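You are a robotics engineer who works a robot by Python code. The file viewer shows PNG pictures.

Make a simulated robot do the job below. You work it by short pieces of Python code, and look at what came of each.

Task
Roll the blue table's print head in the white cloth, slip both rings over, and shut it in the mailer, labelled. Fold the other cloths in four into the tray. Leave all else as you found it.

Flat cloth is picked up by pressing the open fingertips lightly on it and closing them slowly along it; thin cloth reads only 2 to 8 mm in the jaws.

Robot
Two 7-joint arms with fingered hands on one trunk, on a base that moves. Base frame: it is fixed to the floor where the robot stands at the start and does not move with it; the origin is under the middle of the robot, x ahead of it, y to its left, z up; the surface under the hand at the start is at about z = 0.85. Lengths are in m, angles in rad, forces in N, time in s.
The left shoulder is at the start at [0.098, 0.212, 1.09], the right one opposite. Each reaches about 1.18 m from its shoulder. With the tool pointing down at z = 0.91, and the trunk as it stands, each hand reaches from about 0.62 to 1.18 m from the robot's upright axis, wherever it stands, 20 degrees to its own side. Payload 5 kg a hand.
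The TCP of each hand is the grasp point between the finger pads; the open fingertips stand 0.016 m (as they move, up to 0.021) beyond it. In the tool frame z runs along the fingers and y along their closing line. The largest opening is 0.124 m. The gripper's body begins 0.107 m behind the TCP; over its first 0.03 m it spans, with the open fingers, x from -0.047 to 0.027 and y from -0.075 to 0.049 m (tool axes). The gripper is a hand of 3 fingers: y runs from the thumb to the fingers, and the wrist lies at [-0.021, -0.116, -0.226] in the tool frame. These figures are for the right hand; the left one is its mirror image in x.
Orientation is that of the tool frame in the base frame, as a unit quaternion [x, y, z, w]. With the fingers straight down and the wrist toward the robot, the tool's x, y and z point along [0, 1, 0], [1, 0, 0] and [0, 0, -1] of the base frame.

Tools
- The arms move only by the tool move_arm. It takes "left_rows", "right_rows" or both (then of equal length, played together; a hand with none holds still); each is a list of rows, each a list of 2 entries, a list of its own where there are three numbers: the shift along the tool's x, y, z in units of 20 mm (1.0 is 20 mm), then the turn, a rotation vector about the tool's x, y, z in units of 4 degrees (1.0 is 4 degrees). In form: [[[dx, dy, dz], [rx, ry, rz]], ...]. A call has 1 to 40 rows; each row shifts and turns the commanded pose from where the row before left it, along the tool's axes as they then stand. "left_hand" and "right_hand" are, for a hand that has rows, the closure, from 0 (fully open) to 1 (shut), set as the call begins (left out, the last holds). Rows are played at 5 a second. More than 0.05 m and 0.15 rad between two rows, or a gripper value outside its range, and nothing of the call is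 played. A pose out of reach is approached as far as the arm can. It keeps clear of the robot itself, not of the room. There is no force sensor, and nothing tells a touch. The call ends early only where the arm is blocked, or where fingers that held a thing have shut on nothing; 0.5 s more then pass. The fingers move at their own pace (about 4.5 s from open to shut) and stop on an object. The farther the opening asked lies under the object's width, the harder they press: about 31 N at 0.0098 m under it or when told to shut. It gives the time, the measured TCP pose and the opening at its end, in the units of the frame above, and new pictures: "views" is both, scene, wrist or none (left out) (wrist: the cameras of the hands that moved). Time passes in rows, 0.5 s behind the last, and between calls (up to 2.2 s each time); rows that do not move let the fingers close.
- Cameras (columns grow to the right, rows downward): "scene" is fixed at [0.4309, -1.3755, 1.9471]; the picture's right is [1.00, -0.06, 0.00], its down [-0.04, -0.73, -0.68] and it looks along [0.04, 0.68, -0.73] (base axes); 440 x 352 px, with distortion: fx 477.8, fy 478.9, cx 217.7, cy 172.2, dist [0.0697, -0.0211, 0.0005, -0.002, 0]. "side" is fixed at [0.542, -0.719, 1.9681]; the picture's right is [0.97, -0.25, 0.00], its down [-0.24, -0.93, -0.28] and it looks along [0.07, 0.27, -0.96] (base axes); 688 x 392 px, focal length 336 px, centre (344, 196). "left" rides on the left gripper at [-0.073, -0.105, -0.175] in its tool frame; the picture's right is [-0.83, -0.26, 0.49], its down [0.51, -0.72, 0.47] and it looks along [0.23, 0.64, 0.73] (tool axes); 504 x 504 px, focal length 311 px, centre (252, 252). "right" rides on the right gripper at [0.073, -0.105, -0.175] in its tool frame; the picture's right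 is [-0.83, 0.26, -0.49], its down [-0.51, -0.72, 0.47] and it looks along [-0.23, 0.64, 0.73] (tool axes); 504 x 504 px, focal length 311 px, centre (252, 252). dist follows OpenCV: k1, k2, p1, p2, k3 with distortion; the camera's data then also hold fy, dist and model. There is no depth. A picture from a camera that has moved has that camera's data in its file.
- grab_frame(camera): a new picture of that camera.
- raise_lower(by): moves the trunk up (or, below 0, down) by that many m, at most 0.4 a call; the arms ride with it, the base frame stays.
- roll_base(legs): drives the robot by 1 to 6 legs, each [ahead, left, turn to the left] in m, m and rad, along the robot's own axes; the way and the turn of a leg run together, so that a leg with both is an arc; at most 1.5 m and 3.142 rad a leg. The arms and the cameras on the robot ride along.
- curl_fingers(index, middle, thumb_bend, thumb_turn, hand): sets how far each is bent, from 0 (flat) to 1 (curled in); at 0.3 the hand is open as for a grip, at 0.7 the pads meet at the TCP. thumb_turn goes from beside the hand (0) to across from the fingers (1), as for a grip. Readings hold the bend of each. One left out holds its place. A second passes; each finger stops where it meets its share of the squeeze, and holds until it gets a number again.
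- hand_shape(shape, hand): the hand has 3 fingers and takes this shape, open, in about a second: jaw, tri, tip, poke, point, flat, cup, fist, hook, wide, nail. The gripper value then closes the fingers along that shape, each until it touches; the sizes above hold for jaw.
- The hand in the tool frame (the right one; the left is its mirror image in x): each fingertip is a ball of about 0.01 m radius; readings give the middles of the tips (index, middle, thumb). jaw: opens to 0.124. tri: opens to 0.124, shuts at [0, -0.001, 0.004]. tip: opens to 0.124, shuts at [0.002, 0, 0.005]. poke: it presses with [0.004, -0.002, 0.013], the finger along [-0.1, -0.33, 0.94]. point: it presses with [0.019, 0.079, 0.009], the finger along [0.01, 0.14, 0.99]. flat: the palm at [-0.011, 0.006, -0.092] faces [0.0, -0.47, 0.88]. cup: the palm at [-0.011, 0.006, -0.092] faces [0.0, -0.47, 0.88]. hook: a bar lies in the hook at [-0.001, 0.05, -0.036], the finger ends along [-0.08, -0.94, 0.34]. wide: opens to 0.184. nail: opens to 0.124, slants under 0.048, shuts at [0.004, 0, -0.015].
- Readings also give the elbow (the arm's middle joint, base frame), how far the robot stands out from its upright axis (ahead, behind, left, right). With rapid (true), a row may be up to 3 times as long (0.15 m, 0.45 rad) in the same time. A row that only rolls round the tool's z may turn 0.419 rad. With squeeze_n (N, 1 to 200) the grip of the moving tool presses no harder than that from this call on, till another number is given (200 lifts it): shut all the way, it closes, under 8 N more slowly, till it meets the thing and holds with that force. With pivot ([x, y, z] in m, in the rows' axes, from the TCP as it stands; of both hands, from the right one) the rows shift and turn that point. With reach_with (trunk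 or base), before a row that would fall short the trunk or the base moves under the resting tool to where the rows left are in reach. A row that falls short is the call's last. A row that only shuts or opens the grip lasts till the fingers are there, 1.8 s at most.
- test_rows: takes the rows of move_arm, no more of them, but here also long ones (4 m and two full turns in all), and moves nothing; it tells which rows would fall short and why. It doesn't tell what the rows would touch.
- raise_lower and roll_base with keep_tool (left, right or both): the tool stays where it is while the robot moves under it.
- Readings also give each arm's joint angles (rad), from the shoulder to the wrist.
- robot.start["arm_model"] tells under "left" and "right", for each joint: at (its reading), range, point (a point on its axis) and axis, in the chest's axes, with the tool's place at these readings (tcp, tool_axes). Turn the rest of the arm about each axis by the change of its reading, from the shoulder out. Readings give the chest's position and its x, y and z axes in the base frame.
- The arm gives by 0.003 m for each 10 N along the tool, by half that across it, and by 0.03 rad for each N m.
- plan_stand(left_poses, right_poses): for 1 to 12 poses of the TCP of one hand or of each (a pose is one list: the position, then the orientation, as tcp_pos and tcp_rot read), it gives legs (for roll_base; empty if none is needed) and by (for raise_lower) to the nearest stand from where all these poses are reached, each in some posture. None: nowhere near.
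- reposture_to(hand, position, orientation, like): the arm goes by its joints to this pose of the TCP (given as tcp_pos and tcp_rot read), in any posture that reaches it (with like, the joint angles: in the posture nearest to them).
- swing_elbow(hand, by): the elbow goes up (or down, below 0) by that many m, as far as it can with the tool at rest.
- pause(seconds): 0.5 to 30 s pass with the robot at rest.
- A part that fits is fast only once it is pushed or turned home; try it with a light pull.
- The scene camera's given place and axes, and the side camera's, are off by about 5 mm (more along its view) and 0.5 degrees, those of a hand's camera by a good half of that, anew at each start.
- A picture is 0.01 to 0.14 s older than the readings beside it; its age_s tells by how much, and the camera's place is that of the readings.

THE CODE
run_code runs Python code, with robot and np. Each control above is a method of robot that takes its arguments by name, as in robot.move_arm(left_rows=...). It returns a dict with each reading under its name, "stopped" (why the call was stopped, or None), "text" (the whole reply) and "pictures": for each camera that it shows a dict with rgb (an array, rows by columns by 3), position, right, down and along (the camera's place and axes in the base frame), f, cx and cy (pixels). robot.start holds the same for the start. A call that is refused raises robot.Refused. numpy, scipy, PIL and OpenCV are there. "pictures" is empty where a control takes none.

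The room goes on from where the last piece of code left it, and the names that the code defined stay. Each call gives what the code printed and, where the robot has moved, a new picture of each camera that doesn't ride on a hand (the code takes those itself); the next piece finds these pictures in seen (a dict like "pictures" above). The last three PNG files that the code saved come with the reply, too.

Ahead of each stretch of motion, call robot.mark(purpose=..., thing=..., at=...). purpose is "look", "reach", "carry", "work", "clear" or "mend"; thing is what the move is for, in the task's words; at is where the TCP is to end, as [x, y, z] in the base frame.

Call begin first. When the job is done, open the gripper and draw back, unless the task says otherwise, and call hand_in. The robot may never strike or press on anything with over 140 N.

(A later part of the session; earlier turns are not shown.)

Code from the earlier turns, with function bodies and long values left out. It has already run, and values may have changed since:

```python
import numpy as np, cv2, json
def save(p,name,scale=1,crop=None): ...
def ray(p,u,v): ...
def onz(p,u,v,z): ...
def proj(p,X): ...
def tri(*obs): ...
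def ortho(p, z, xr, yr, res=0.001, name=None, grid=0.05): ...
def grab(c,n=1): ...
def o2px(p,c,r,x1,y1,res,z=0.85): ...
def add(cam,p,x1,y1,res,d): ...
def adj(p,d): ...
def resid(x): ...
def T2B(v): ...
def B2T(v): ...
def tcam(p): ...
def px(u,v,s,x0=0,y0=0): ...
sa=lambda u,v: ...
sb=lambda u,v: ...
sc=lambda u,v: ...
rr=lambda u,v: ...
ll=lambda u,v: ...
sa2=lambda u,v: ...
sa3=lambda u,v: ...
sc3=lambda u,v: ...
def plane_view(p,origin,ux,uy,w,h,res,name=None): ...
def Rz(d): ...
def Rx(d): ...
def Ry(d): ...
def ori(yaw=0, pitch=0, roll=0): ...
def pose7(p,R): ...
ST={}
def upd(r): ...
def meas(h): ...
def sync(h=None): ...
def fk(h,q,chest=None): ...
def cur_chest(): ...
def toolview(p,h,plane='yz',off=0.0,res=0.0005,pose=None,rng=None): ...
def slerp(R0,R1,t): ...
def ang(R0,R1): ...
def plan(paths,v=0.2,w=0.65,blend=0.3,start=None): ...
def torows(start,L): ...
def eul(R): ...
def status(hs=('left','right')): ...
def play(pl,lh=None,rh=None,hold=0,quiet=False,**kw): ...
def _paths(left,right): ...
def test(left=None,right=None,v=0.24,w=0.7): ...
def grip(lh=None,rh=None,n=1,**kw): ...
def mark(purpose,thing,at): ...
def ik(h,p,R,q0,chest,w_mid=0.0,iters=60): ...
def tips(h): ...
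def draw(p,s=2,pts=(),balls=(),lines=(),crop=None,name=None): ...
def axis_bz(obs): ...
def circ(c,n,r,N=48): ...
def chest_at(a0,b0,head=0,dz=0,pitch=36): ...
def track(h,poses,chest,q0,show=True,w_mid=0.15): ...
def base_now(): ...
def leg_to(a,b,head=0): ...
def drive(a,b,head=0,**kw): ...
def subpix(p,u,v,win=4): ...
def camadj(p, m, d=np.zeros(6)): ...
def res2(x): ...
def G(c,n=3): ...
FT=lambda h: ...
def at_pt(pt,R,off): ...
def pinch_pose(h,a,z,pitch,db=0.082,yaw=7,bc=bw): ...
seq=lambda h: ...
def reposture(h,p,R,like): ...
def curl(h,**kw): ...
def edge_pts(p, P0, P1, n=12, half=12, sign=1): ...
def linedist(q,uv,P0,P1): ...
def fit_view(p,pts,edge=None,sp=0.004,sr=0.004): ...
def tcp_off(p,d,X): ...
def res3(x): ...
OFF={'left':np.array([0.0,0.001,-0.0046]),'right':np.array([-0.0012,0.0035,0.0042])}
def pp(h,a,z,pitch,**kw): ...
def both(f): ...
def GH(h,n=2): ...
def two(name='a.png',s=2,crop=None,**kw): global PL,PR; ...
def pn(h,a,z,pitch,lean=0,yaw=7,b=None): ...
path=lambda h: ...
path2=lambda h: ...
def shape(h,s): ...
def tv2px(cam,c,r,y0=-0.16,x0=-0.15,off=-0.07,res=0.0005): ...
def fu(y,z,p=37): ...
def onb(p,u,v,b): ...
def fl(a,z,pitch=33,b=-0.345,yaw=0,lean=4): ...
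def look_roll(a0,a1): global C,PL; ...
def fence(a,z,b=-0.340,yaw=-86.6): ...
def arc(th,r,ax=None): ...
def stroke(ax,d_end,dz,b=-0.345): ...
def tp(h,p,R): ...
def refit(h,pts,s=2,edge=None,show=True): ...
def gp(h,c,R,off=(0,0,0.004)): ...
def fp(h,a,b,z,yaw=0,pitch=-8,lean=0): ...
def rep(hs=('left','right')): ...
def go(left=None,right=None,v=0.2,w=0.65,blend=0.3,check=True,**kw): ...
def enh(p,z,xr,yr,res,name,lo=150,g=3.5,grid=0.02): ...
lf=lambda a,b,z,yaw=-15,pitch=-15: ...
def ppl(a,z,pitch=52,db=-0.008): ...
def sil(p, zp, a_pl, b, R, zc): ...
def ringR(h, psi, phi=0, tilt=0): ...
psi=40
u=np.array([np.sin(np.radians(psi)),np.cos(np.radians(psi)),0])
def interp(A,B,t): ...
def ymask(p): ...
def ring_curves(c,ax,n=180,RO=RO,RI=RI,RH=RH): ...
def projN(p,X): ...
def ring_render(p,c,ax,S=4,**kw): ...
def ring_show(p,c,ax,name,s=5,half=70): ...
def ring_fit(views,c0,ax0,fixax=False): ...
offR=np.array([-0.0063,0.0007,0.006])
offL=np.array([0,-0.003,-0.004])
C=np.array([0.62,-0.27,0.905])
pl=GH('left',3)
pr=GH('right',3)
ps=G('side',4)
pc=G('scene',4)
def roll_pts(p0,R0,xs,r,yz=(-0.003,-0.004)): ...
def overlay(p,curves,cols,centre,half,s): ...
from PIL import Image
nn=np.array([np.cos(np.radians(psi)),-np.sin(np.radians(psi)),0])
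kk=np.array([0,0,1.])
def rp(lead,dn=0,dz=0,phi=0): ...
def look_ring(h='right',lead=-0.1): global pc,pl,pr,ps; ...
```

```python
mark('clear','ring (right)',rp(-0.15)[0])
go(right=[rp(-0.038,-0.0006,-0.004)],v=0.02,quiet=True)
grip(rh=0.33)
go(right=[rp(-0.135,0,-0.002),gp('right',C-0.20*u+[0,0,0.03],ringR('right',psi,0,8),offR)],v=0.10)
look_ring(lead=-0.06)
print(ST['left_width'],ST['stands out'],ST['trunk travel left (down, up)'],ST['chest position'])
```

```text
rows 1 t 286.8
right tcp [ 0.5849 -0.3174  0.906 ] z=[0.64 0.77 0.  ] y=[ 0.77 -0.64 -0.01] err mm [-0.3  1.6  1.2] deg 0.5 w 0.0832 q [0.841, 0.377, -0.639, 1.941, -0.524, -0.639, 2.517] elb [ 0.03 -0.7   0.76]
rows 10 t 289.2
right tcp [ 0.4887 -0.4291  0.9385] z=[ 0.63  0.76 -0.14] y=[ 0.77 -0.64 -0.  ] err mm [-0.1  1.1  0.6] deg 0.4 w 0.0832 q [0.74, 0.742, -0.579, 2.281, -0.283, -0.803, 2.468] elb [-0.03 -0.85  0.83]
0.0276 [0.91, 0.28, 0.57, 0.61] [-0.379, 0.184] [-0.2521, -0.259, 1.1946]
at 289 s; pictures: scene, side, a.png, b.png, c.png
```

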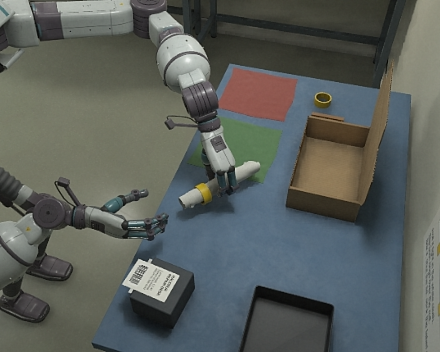

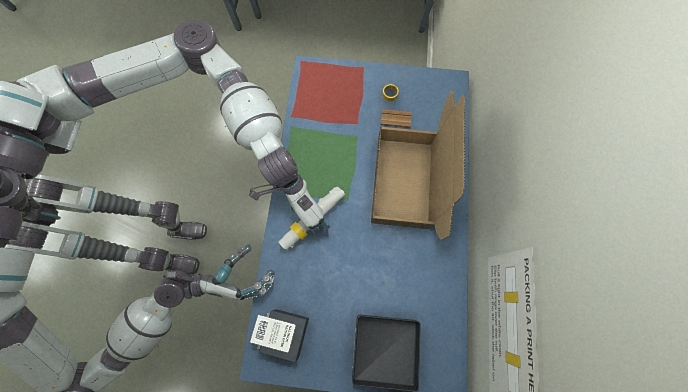

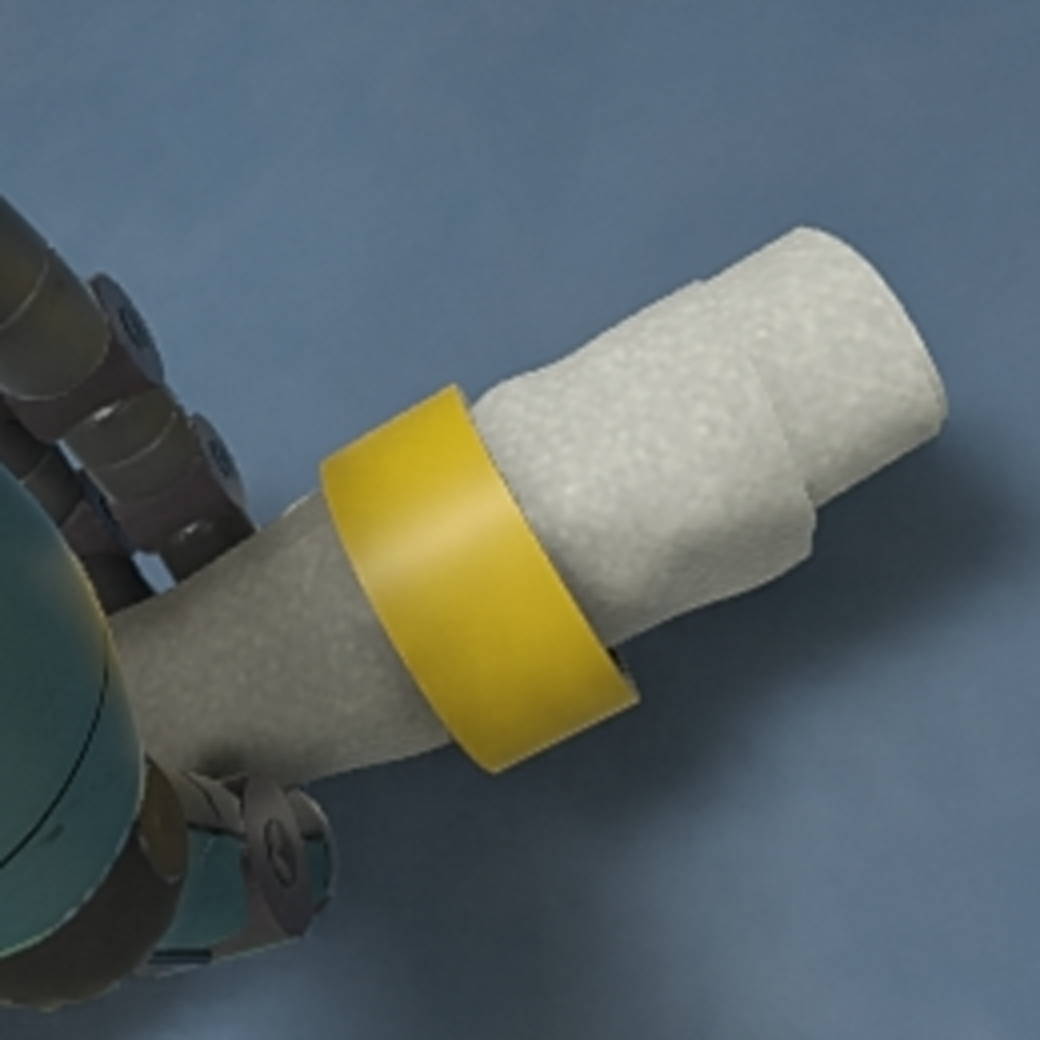

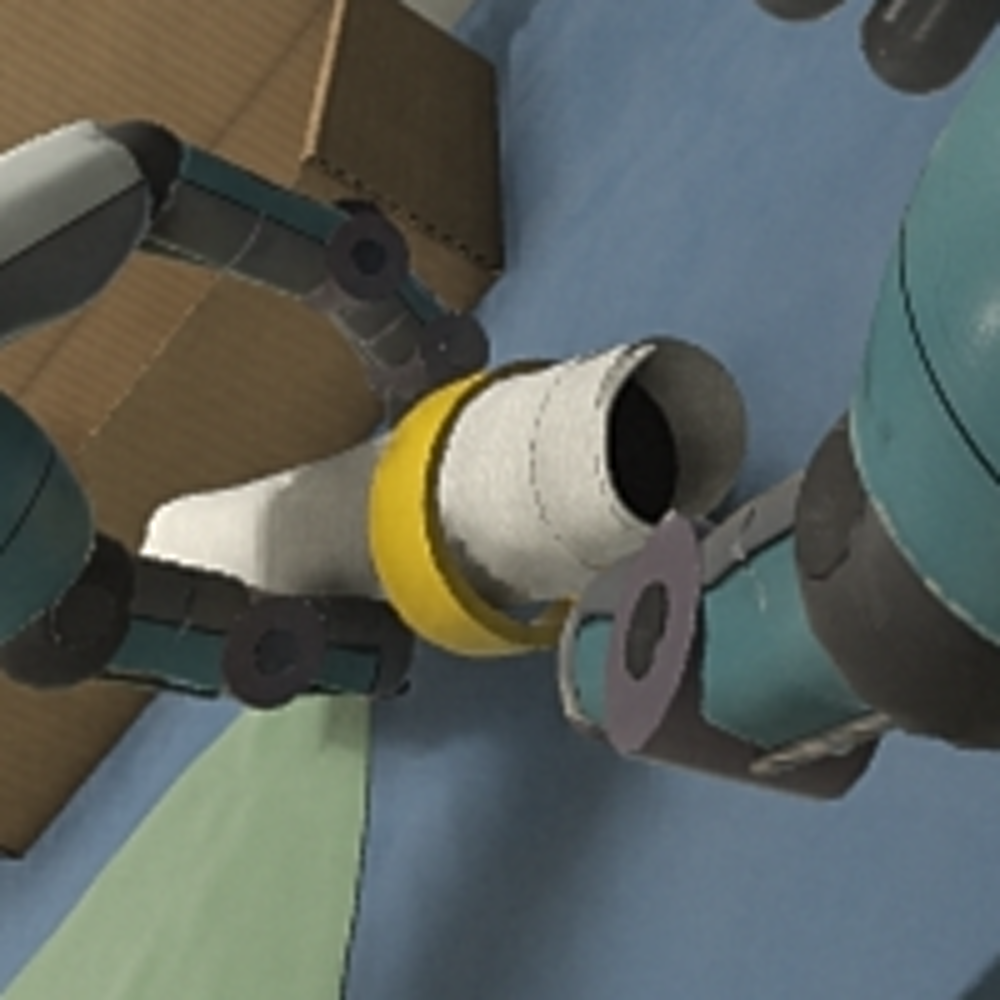

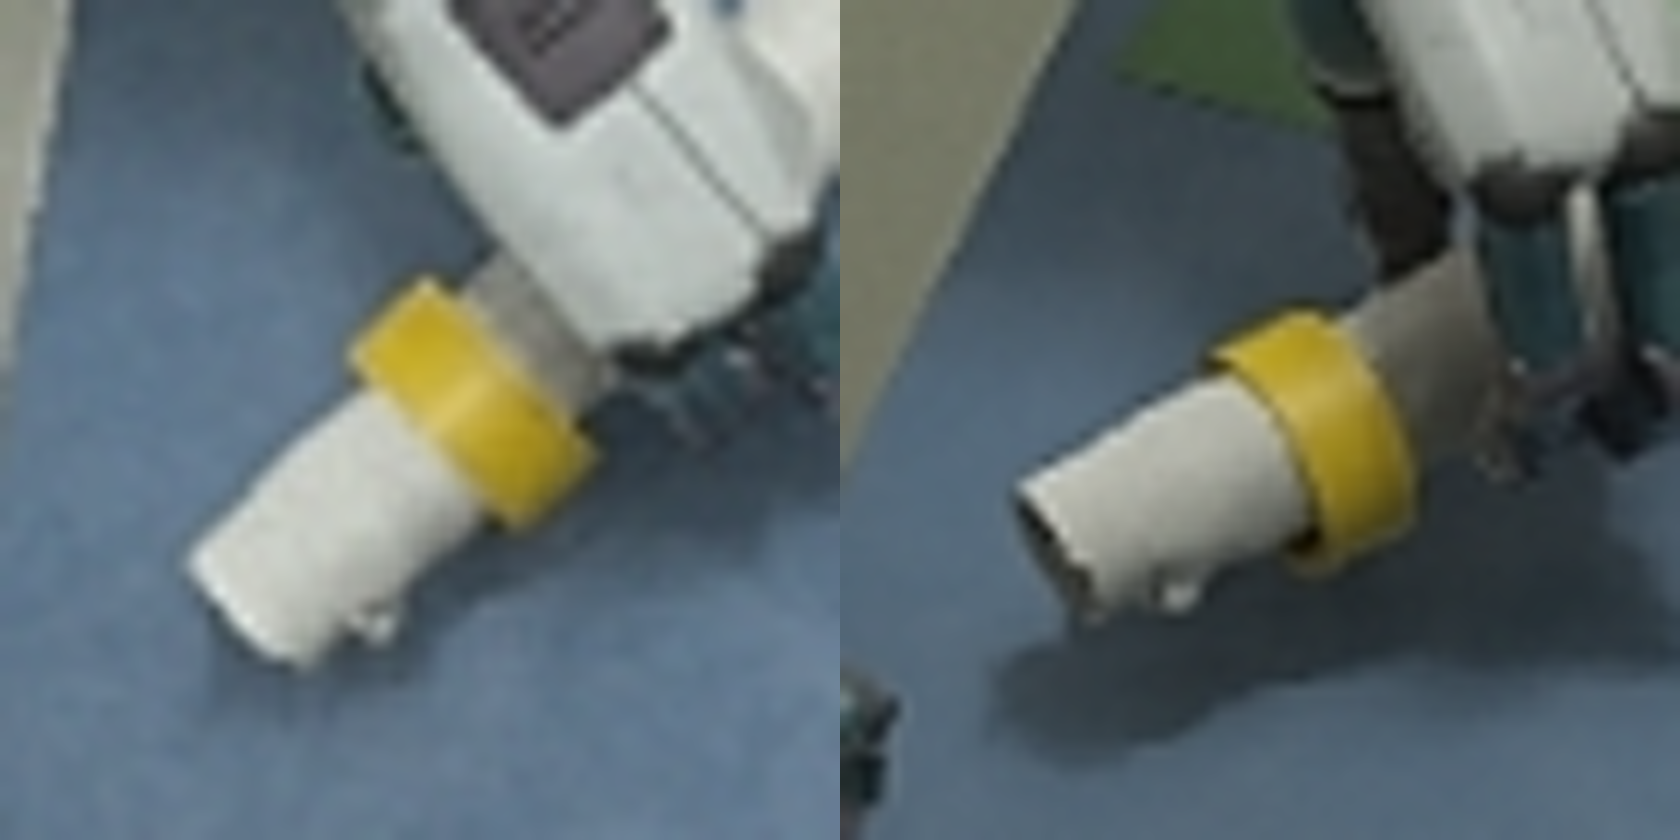

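```python
D=np.array([0.66,-0.335,0.8715])
mark('carry','roll (print head in the white cloth)',gp('left',D,ori(-10,1),offL)[0])
go(left=[gp('left',(0.645,-0.305,0.903),ori(-25,1),offL),gp('left',D+[0,0,0.018],ori(-10,1),offL)],
   right=[gp('right',(0.47,-0.48,1.0),ringR('right',psi,-10,40),offR),gp('right',(0.50,-0.54,1.03),ori(15,15),offR)],v=0.10,w=0.6)
go(left=[gp('left',D,ori(-10,1),offL)],v=0.025)
pl=GH('left'); save(pl,'a.png',2)
print(ST['left_width'])
```

```text
rows 16 t 292.8
left tcp [ 0.663  -0.3375  0.8913] z=[ 0.02 -0.01 -1.  ] y=[ 0.98 -0.17  0.02] err mm [-0.  -0.9  1.1] deg 0.4 w 0.0276 q [1.995, 0.492, -1.552, 1.567, 0.904, -1.145, 1.04] elb [0.31 0.08 1.13]
right tcp [ 0.4984 -0.5377  1.0311] z=[ 0.24  0.07 -0.97] y=[0.93 0.25 0.25] err mm [ 1.   0.3 -0.3] deg 0.3 w 0.0832 q [1.614, 1.08, -0.897, 2.22, 0.888, -1.23, 0.801] elb [ 0.1  -0.95  1.08]
rows 6 t 294.6
left tcp [ 0.6639 -0.3373  0.873 ] z=[ 0.02 -0.01 -1.  ] y=[ 0.98 -0.17  0.02] err mm [ 0.9 -0.8  0.8] deg 0.4 w 0.0276 q [1.976, 0.489, -1.567, 1.555, 0.885, -1.121, 1.049] elb [0.31 0.07 1.13]
0.0276
at 295 s; pictures: scene, side, a.png
```

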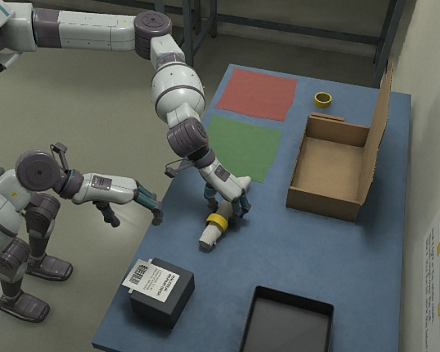

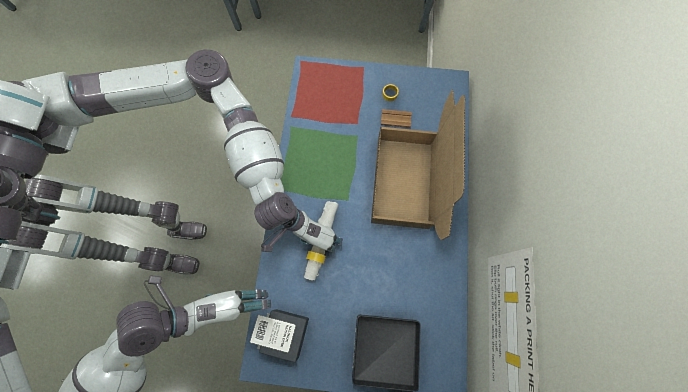

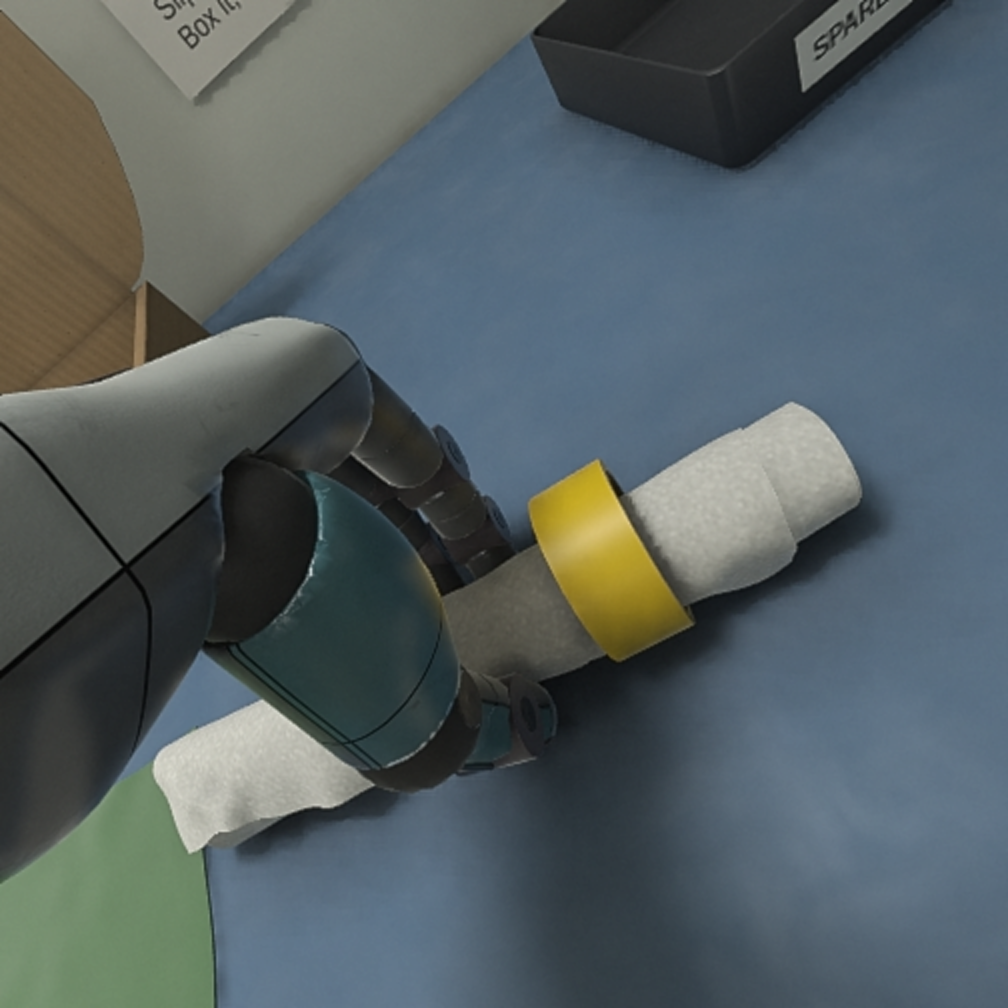

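```python
mark('clear','roll (print head in the white cloth)',gp('left',(0.68,-0.20,1.02),ori(-15,0))[0])
grip(lh=0.55)
go(left=[gp('left',D+[0,0,0.045],ori(-10,1),offL),gp('left',(0.66,-0.24,0.99),ori(-12,0)),gp('left',(0.68,-0.08,1.02),ori(-15,0))],v=0.16,lh=0.36)
ps=G('side'); enh(ps,0.87,(0.56,0.76),(-0.50,-0.14),0.0003,'b.png',lo=40,g=1.3,grid=0.01)
pc=G('scene'); save(pc,'c.png',8,crop=(170,160,270,270))
```

```text
rows 1 t 296.1
left tcp [ 0.6629 -0.3368  0.8736] z=[ 0.02 -0.01 -1.  ] y=[ 0.98 -0.17  0.02] err mm [-0.2 -0.2  1.4] deg 0.4 w 0.054 q [1.976, 0.49, -1.567, 1.559, 0.885, -1.122, 1.051] elb [0.3  0.08 1.13]
rows 12 t 299.0
left tcp [ 0.6791 -0.0807  1.0295] z=[ 0.01 -0.01 -1.  ] y=[ 0.97 -0.25  0.01] err mm [-0.9  0.3  0.9] deg 0.7 w 0.0782 q [2.112, 0.855, -1.428, 1.545, 1.285, -1.121, 0.478] elb [0.21 0.22 1.19]
at 299 s; pictures: scene, side, b.png, c.png
```

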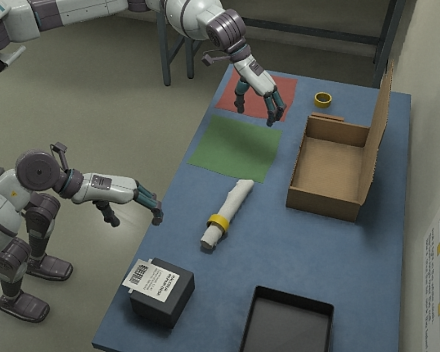

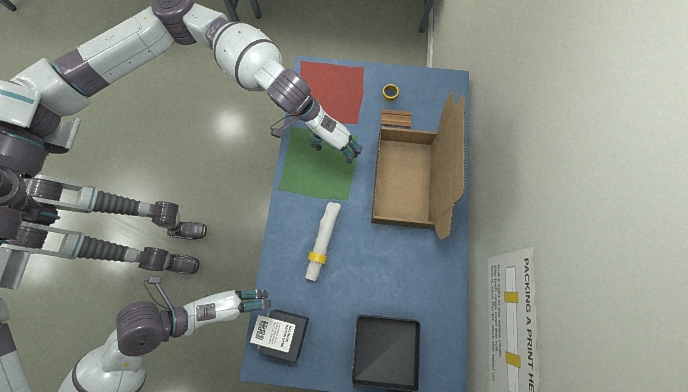

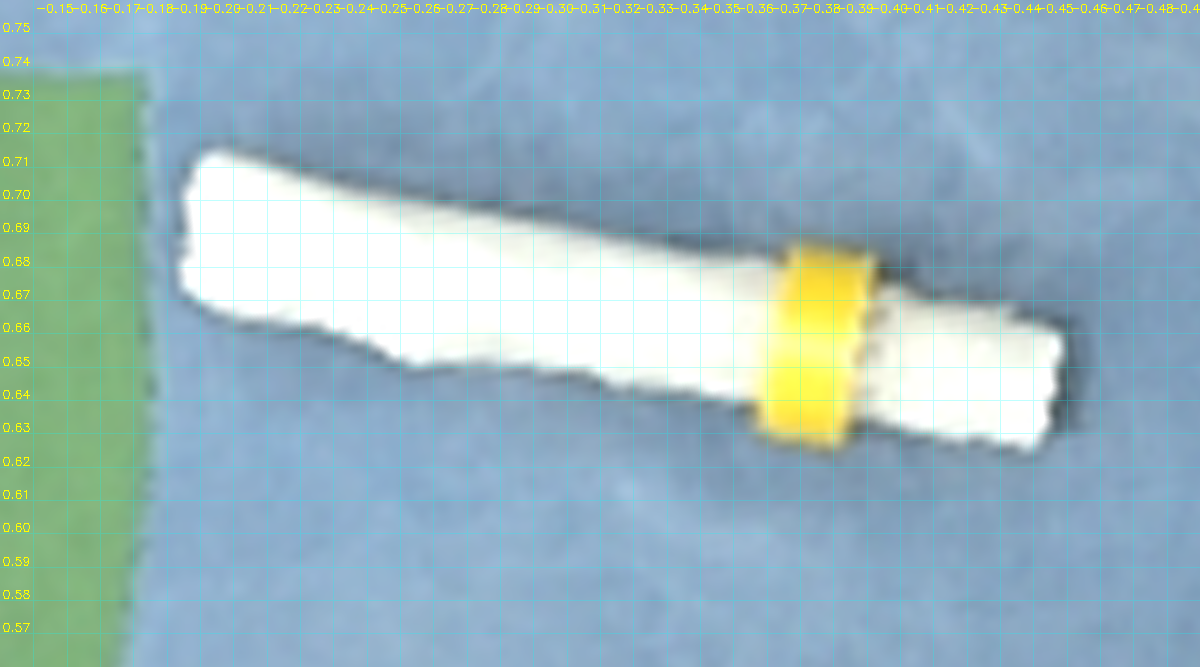

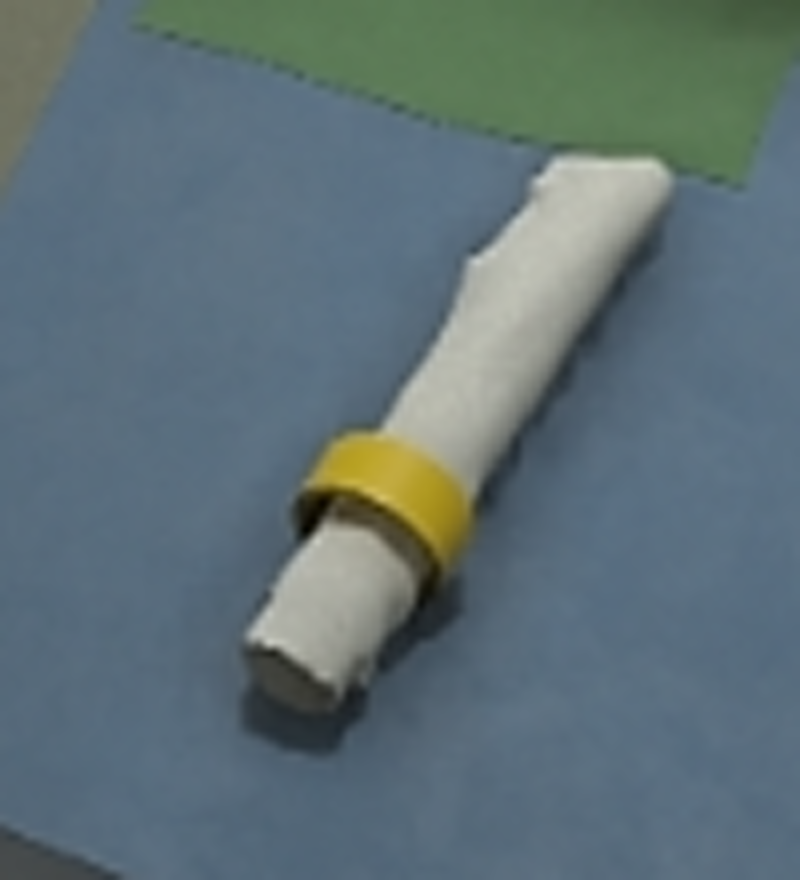

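```python
RA=np.array([0.852,0.255]); Rg=ori(-25,0)
mark('reach','ring (left)',gp('left',(RA[0],RA[1],0.862),Rg)[0])
drive(-0.11,-0.13,0)
status()
offA=(0.003,0.001,0.004)
go(left=[gp('left',(0.835,0.23,0.99),ori(-22,0),offA),gp('left',(RA[0],RA[1],0.925),Rg,offA)],right=[gp('right',(0.65,-0.335,0.97),ori(-5,3)),gp('right',(0.662,-0.333,0.935),ori(-9.5,1))],v=0.18,lh=0.34,rh=0.42)
pl=GH('left'); pr=GH('right')
save(pl,'a.png',2)
enh(pl,0.874,(0.78,0.96),(0.10,0.34),0.00025,'b.png',lo=30,g=1.4,grid=0.01)
enh(pr,0.871,(0.58,0.76),(-0.50,-0.14),0.0003,'c.png',lo=40,g=1.4,grid=0.01)
```

```text
stopped None base (array([-0.10940901, -0.12838924]), np.float64(-0.2837764042227177)) t 301.9
left tcp [0.783  0.1188 1.0292] z=[ 0.01 -0.   -1.  ] y=[ 0.97 -0.26  0.01] err mm [0. 0. 0.] deg 0.0 w 0.0782 q [2.112, 0.855, -1.429, 1.545, 1.283, -1.122, 0.48] elb [0.32 0.42 1.19]
right tcp [ 0.6003 -0.3369  1.0319] z=[ 0.25  0.07 -0.97] y=[0.94 0.25 0.26] err mm [0. 0. 0.] deg 0.0 w 0.0832 q [1.611, 1.082, -0.897, 2.22, 0.887, -1.229, 0.805] elb [ 0.2  -0.75  1.09]
left tcp [0.783  0.1188 1.0292] z=[ 0.01 -0.   -1.  ] y=[ 0.97 -0.26  0.01] err mm [0. 0. 0.] deg 0.0 w 0.0782 q [2.112, 0.855, -1.429, 1.545, 1.283, -1.122, 0.48] elb [0.32 0.42 1.19]
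right tcp [ 0.6003 -0.3369  1.0319] z=[ 0.25  0.07 -0.97] y=[0.94 0.25 0.26] err mm [0. 0. 0.] deg 0.0 w 0.0832 q [1.611, 1.082, -0.897, 2.22, 0.887, -1.229, 0.805] elb [ 0.2  -0.75  1.09]
rows 7 t 303.7
left tcp [0.8489 0.2508 0.9345] z=[-0. -0. -1.] y=[ 0.91 -0.42  0.  ] err mm [-0.9 -0.9  0.9] deg 0.3 w 0.0828 q [1.974, 0.833, -1.379, 1.133, 1.559, -0.977, -0.176] elb [0.32 0.41 1.14]
right tcp [ 0.6626 -0.3371  0.9354] z=[ 0.02 -0.01 -1.  ] y=[ 0.99 -0.16  0.02] err mm [-0.5 -0.6  0.6] deg 0.3 w 0.072 q [1.623, 0.845, -1.012, 1.972, 0.735, -1.56, 1.08] elb [ 0.28 -0.68  1.04]
at 304 s; pictures: scene, side, a.png, b.png, c.png
```

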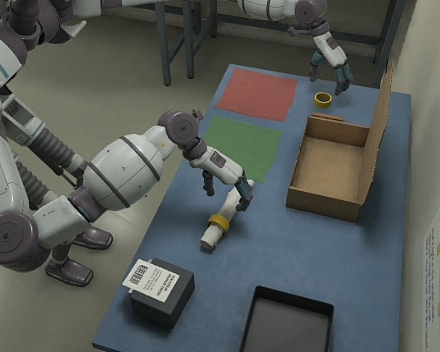

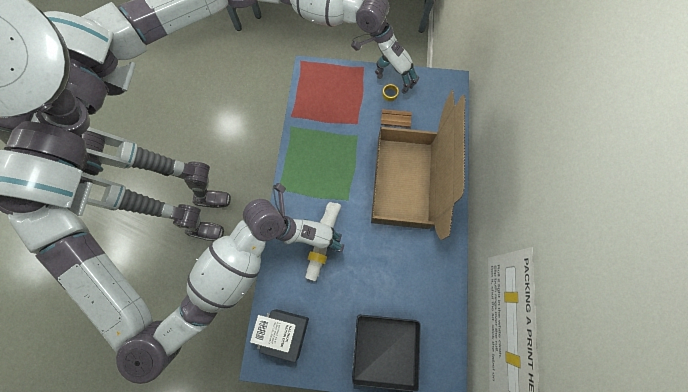

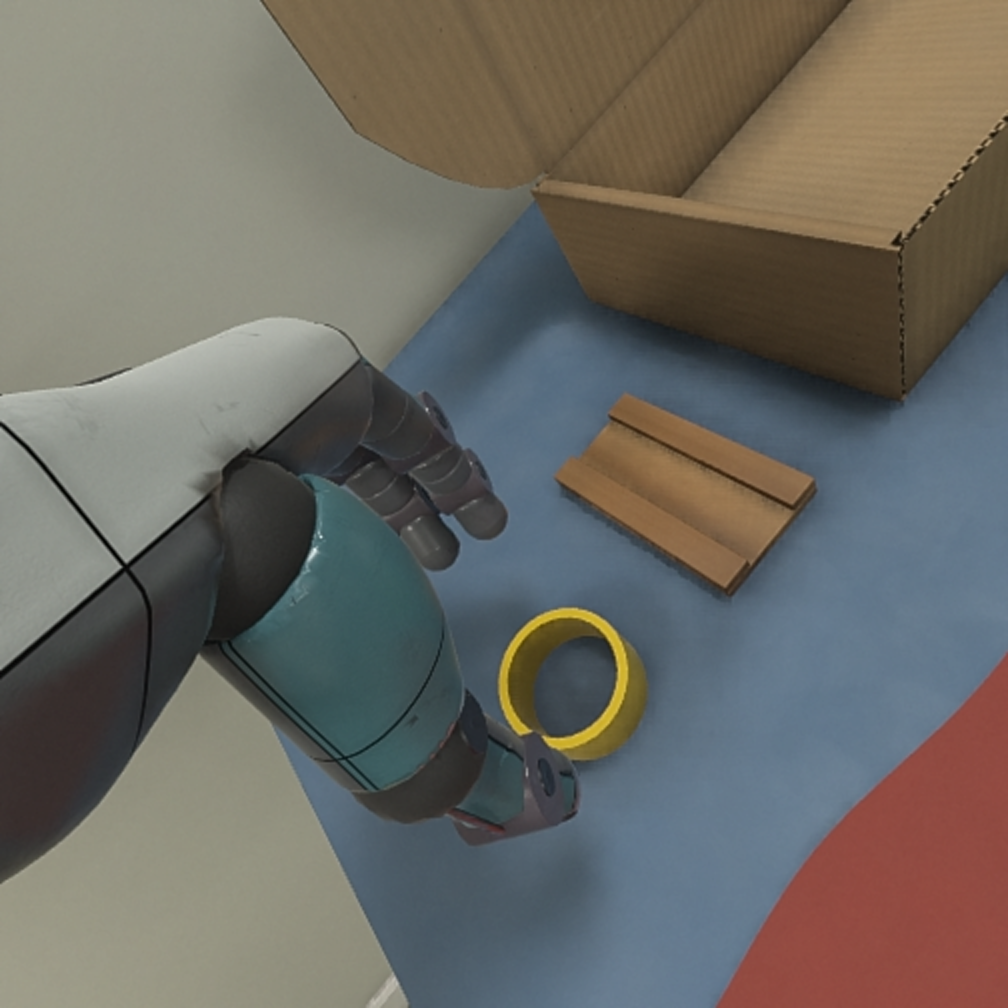

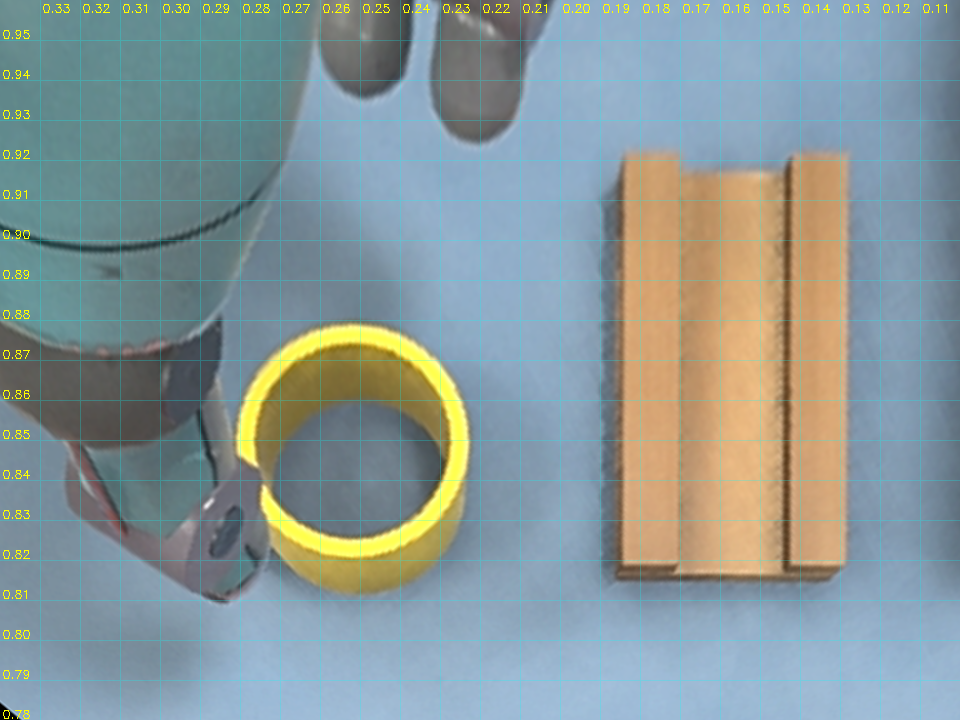

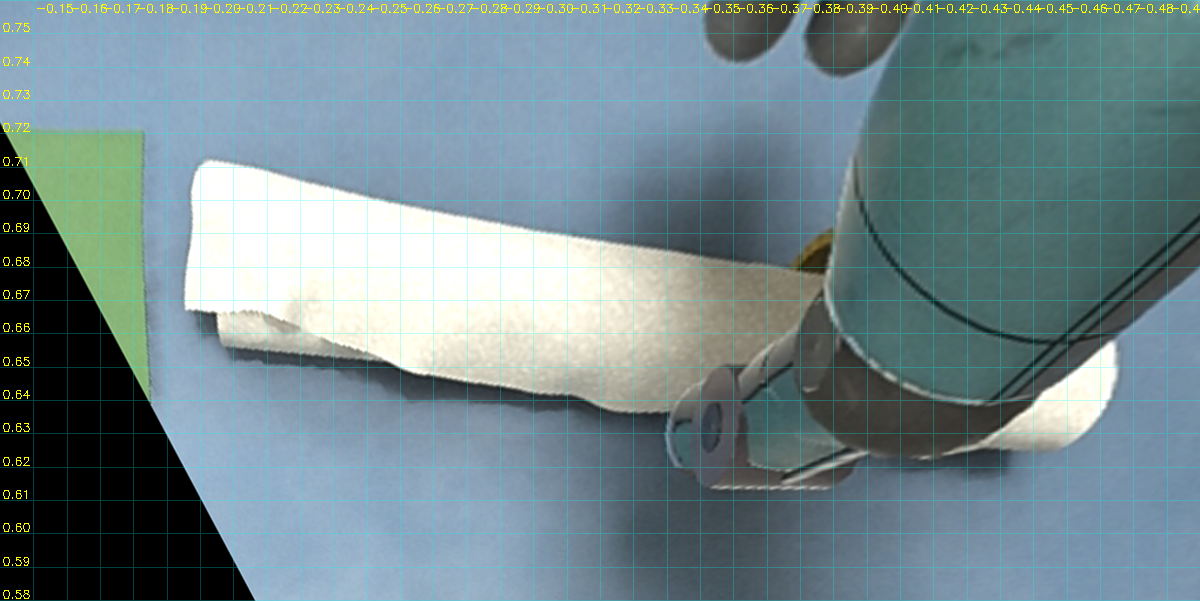

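```python
c,ax,e=ring_fit([pl],np.array([0.850,0.252,0.861]),np.array([0,0,1.]),fixax=True); print(c,e)
ring_show(pl,c,ax,'c.png',6)
offA=(0.0045,0.001,0.004)
zz=0.8612+0.5*(c[2]-0.861)
xy=np.array([0.850,0.252])*0.5+c[:2]*0.5
go(left=[gp('left',(xy[0],xy[1],0.89),Rg,offA),gp('left',(xy[0],xy[1],zz-0.0005),Rg,offA)],v=0.08)
print(tips('left')+OFF['left'])
grip(lh=0.72,squeeze_n=10)
print(tips('left')+OFF['left'], ST['left_width'], ST['left_fingertips'])
mark('carry','ring (left)',(0.55,0.02,0.91))
go(left=[gp('left',(xy[0],xy[1],0.91),Rg,offA)],v=0.08)
pl=GH('left',3); save(pl,'a.png',2)
p,R=meas('left'); pt=p+OFF['left']
c,ax,e=ring_fit([pl],pt+R@np.array([0.005,0,0.005]),R[:,2]); print(e,R.T@(c-pt),R.T@ax)
ring_show(pl,c,ax,'b.png',6);
```

```text
[0.85273115 0.25254039 0.85728798] 7.662745098039215
rows 6 t 305.6
left tcp [0.8484 0.247  0.869 ] z=[-0. -0. -1.] y=[ 0.91 -0.42  0.  ] err mm [-0.2 -0.6  1.6] deg 0.2 w 0.083 q [1.885, 0.819, -1.365, 1.121, 1.531, -0.899, -0.187] elb [0.32 0.41 1.11]
[[0.89160567 0.21877357 0.85997781]
 [0.90070019 0.24189445 0.85991145]
 [0.8008397  0.27023517 0.86064253]]
rows 1 t 307.3
left tcp [0.8487 0.2469 0.8691] z=[-0. -0. -1.] y=[ 0.91 -0.42  0.  ] err mm [ 0.1 -0.7  1.7] deg 0.2 w 0.0468 q [1.885, 0.819, -1.365, 1.121, 1.532, -0.901, -0.187] elb [0.32 0.41 1.11]
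[[0.8740665  0.2261569  0.8599586 ]
 [0.88421336 0.24845686 0.85959444]
 [0.81418413 0.2645827  0.86005671]] 0.0468 [[-0.009, 0.0322, 0.0046], [0.0155, 0.032, 0.0049], [0.0006, -0.0383, 0.0044]]
rows 5 t 308.6
left tcp [0.8484 0.2465 0.9193] z=[-0. -0. -1.] y=[ 0.91 -0.42  0.  ] err mm [-0.2 -1.1  0.7] deg 0.3 w 0.0464 q [1.944, 0.829, -1.361, 1.14, 1.536, -0.963, -0.166] elb [0.32 0.41 1.14]
291.2078431372549 [ 0.00587665 -0.00028405  0.00552812] [0.06286517 0.0408644  0.99718507]
at 309 s; pictures: scene, side, c.png, a.png, b.png
```

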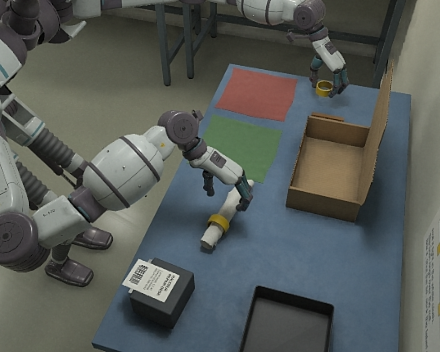

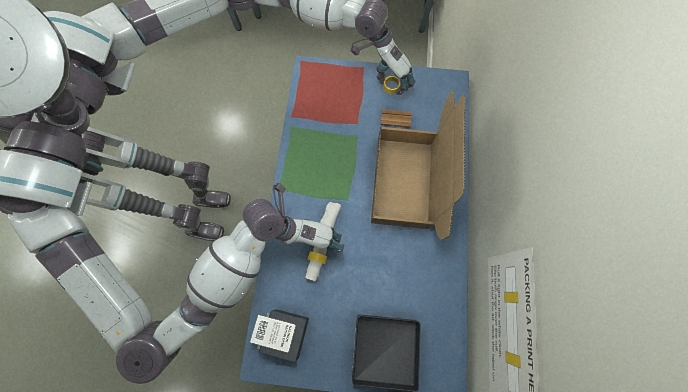

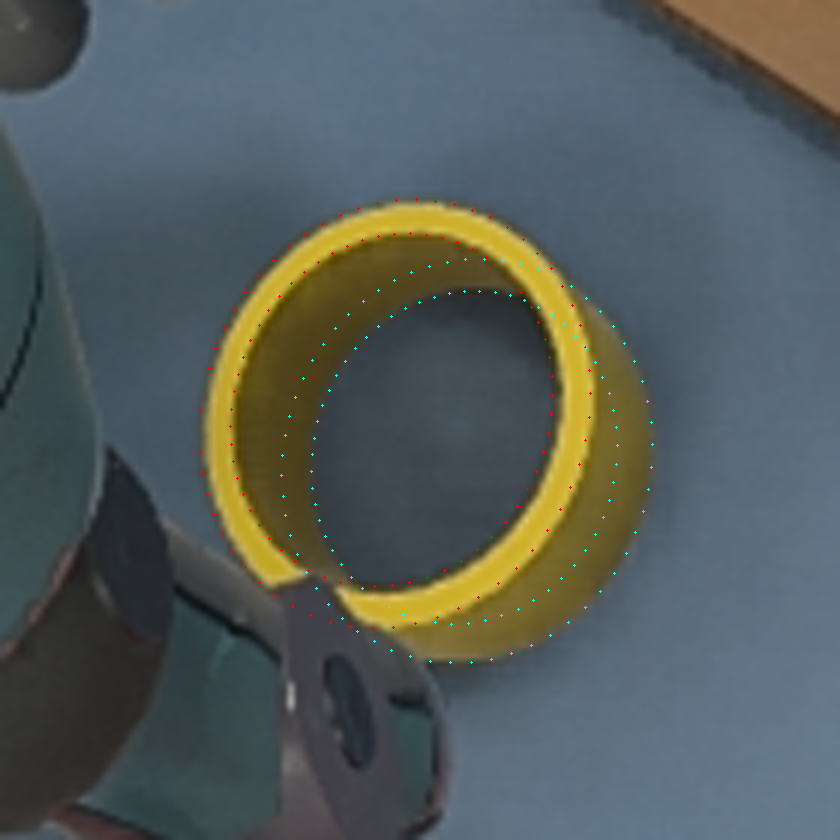

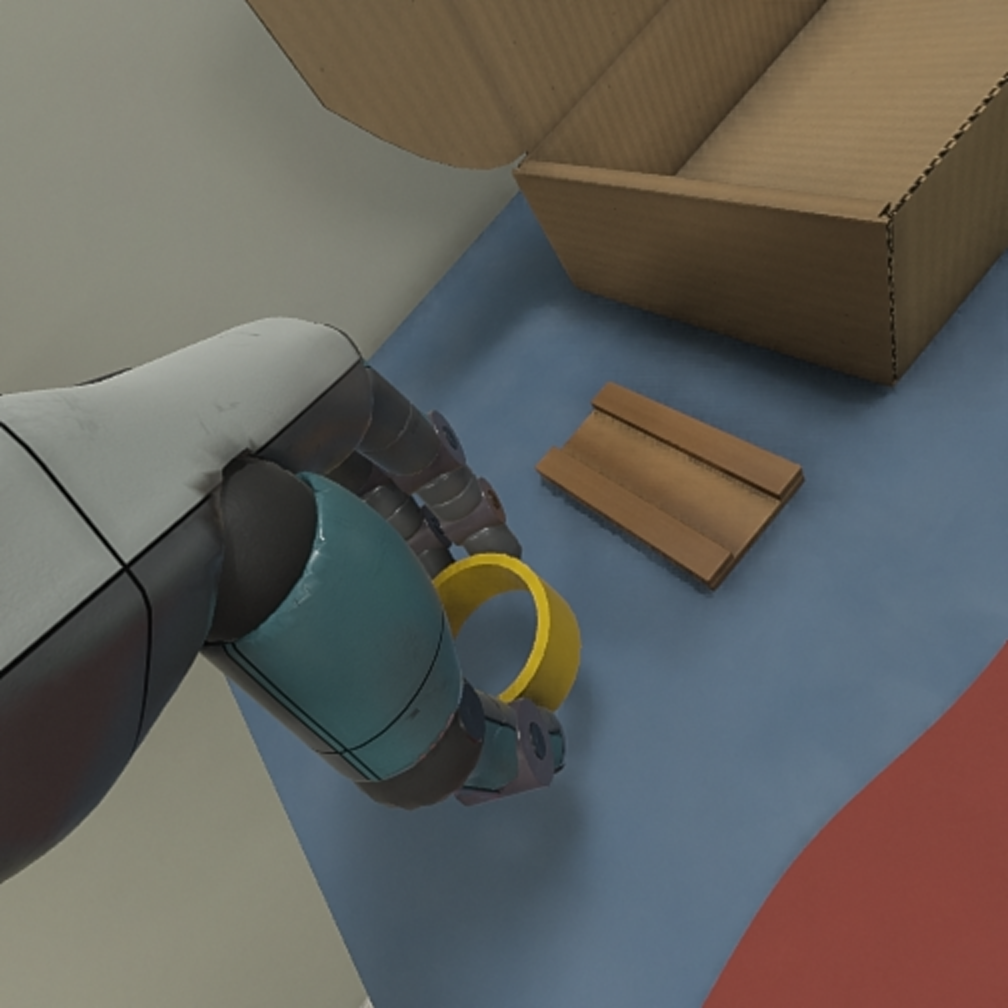

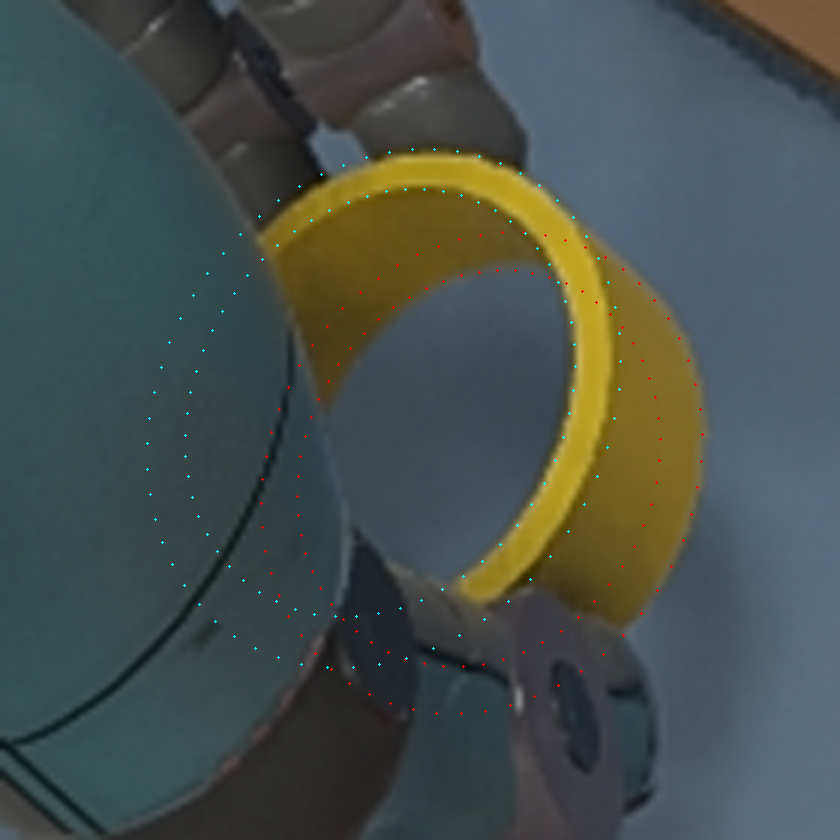

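```python
def ring_fit(views,c0,ax0,fixax=False):
    from scipy.optimize import minimize
    ax0=ax0/np.linalg.norm(ax0); e1=np.cross(ax0,[0.3,0.5,0.81]); e1/=np.linalg.norm(e1); e2=np.cross(ax0,e1)
    data=[]
    for p in views:
        im=p['rgb'].astype(int); y=ymask(p)&((im[...,0]-im[...,1])<0.27*im[...,0]); bg=(((im[...,2]-im[...,0])>12)&~y&((im[...,2]-im[...,1])>10))|((im.min(2)>120)&~y)
        uv=np.ravel(proj(p,c0)); rr=0.045*p['f']/np.linalg.norm(c0-p['position'])
        yy,xx=np.ogrid[:y.shape[0],:y.shape[1]]; near=(xx-uv[0])**2+(yy-uv[1])**2<rr**2
        data.append((p,y&near,bg))
    def un(x): return c0+x[:3]*1e-3, ax0+(0 if fixax else (x[3]*e1+x[4]*e2)*0.03)
    def f(x):
        c,ax=un(x); e=0
        for p,y,bg in data:
            m=ring_render(p,c,ax,3); e+=(1-m)[y].sum()+m[bg].sum()
        return e
    r=minimize(f,np.zeros(5),method='Powell',options=dict(xtol=0.05,ftol=1e-3,maxfev=400))
    c,ax=un(r.x); return c,ax/np.linalg.norm(ax),r.fun
for fx in (True,False):
    c,ax,e=ring_fit([pl],pt+R@np.array([0.0045,-0.002,0.005]),R[:,2],fx); print(e,R.T@(c-pt),R.T@ax)
    ring_show(pl,c,ax,'a.png' if fx else 'b.png',6)
psi2=-38; u2=np.array([np.sin(np.radians(psi2)),np.cos(np.radians(psi2)),0]); n2=np.array([np.cos(np.radians(psi2)),-np.sin(np.radians(psi2)),0])
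C2=np.array([0.68,-0.20,0.908])
offA=np.array([0.0045,-0.002,0.005])
A=gp('left',(0.83,0.24,0.97),Rg,offA); M=gp('left',(0.64,0.08,1.02),ringR('left',psi2,-10,45),offA); B=gp('left',C2+0.21*u2+[0,0,0.01],ringR('left',psi2),offA); E_=gp('left',C2+0.06*u2,ringR('left',psi2),offA)
P=[A]+[interp(A,M,t) for t in (0.33,0.66,1)]+[interp(M,B,t) for t in (0.33,0.66,1)]+[E_]
out=track('left',P,cur_chest(),np.array(ST['left_joint angles']))
t=test(left=[A,M,B,E_])
t=test(right=[gp('right',(0.662,-0.333,0.86),ori(-9.5,1)),gp('right',C2,ori(38,1))])
```

```text
6.760784313725491 [ 0.00465525 -0.00161474  0.00361982] [-1.69227428e-18  4.22764396e-19  1.00000000e+00]
3.8901960784313725 [ 0.00483681 -0.00124116  0.00402849] [3.20399794e-02 6.51379315e-04 9.99486376e-01]
l [0.83 0.23 0.98] err 0.000 q [ 1.99  0.86 -1.31  1.24  1.49 -1.05 -0.09] marg 0.95 j6 elb [0.31 0.42 1.15] wr [0.73 0.3  1.21]
l [0.77 0.18 1.  ] err 0.000 q [ 1.89  1.03 -1.24  1.61  1.31 -0.92  0.53] marg 0.90 j4 elb [0.25 0.48 1.14] wr [0.64 0.27 1.19]
l [0.71 0.13 1.01] err 0.000 q [ 1.77  1.14 -1.17  1.94  0.98 -0.88  1.24] marg 0.58 j4 elb [0.2  0.51 1.12] wr [0.54 0.23 1.18]
l [0.64 0.08 1.03] err 0.000 q [ 1.62  1.17 -1.06  2.23  0.6  -1.05  1.95] marg 0.28 j4 elb [0.17 0.51 1.1 ] wr [0.44 0.16 1.16]
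l [0.61 0.04 1.  ] err 0.000 q [ 1.34  1.16 -0.97  2.32  0.24 -0.92  2.31] marg 0.20 j4 elb [0.15 0.51 1.05] wr [0.39 0.14 1.08]
l [0.58 0.01 0.96] err 0.000 q [ 0.84  0.96 -0.62  2.34 -0.11 -0.82  2.43] marg 0.17 j4 elb [0.09 0.46 0.92] wr [0.35 0.12 1.  ]
l [ 0.55 -0.03  0.93] err 0.000 q [ 0.48  0.58 -0.39  2.29 -0.38 -0.56  2.41] marg 0.22 j4 elb [-0.02  0.34  0.78] wr [0.32 0.08 0.91]
l [ 0.64 -0.15  0.92] err 0.000 q [ 0.65  0.2  -0.44  2.05 -0.31 -0.56  2.07] marg 0.46 j4 elb [0.06 0.16 0.72] wr [ 0.41 -0.04  0.9 ]
test(19 rows, step 1): every row is in reach
left fingertips at the last pose, as now bent (base frame): [[0.582, -0.359, 0.926], [0.582, -0.359, 0.901], [0.514, -0.38, 0.917]]
test(8 rows, step 1): every row is in reach
right fingertips at the last pose, as now bent (base frame): [[0.608, -0.407, 0.904], [0.616, -0.429, 0.904], [0.523, -0.443, 0.903]]
at 309 s; pictures: scene, side, a.png, b.png
```

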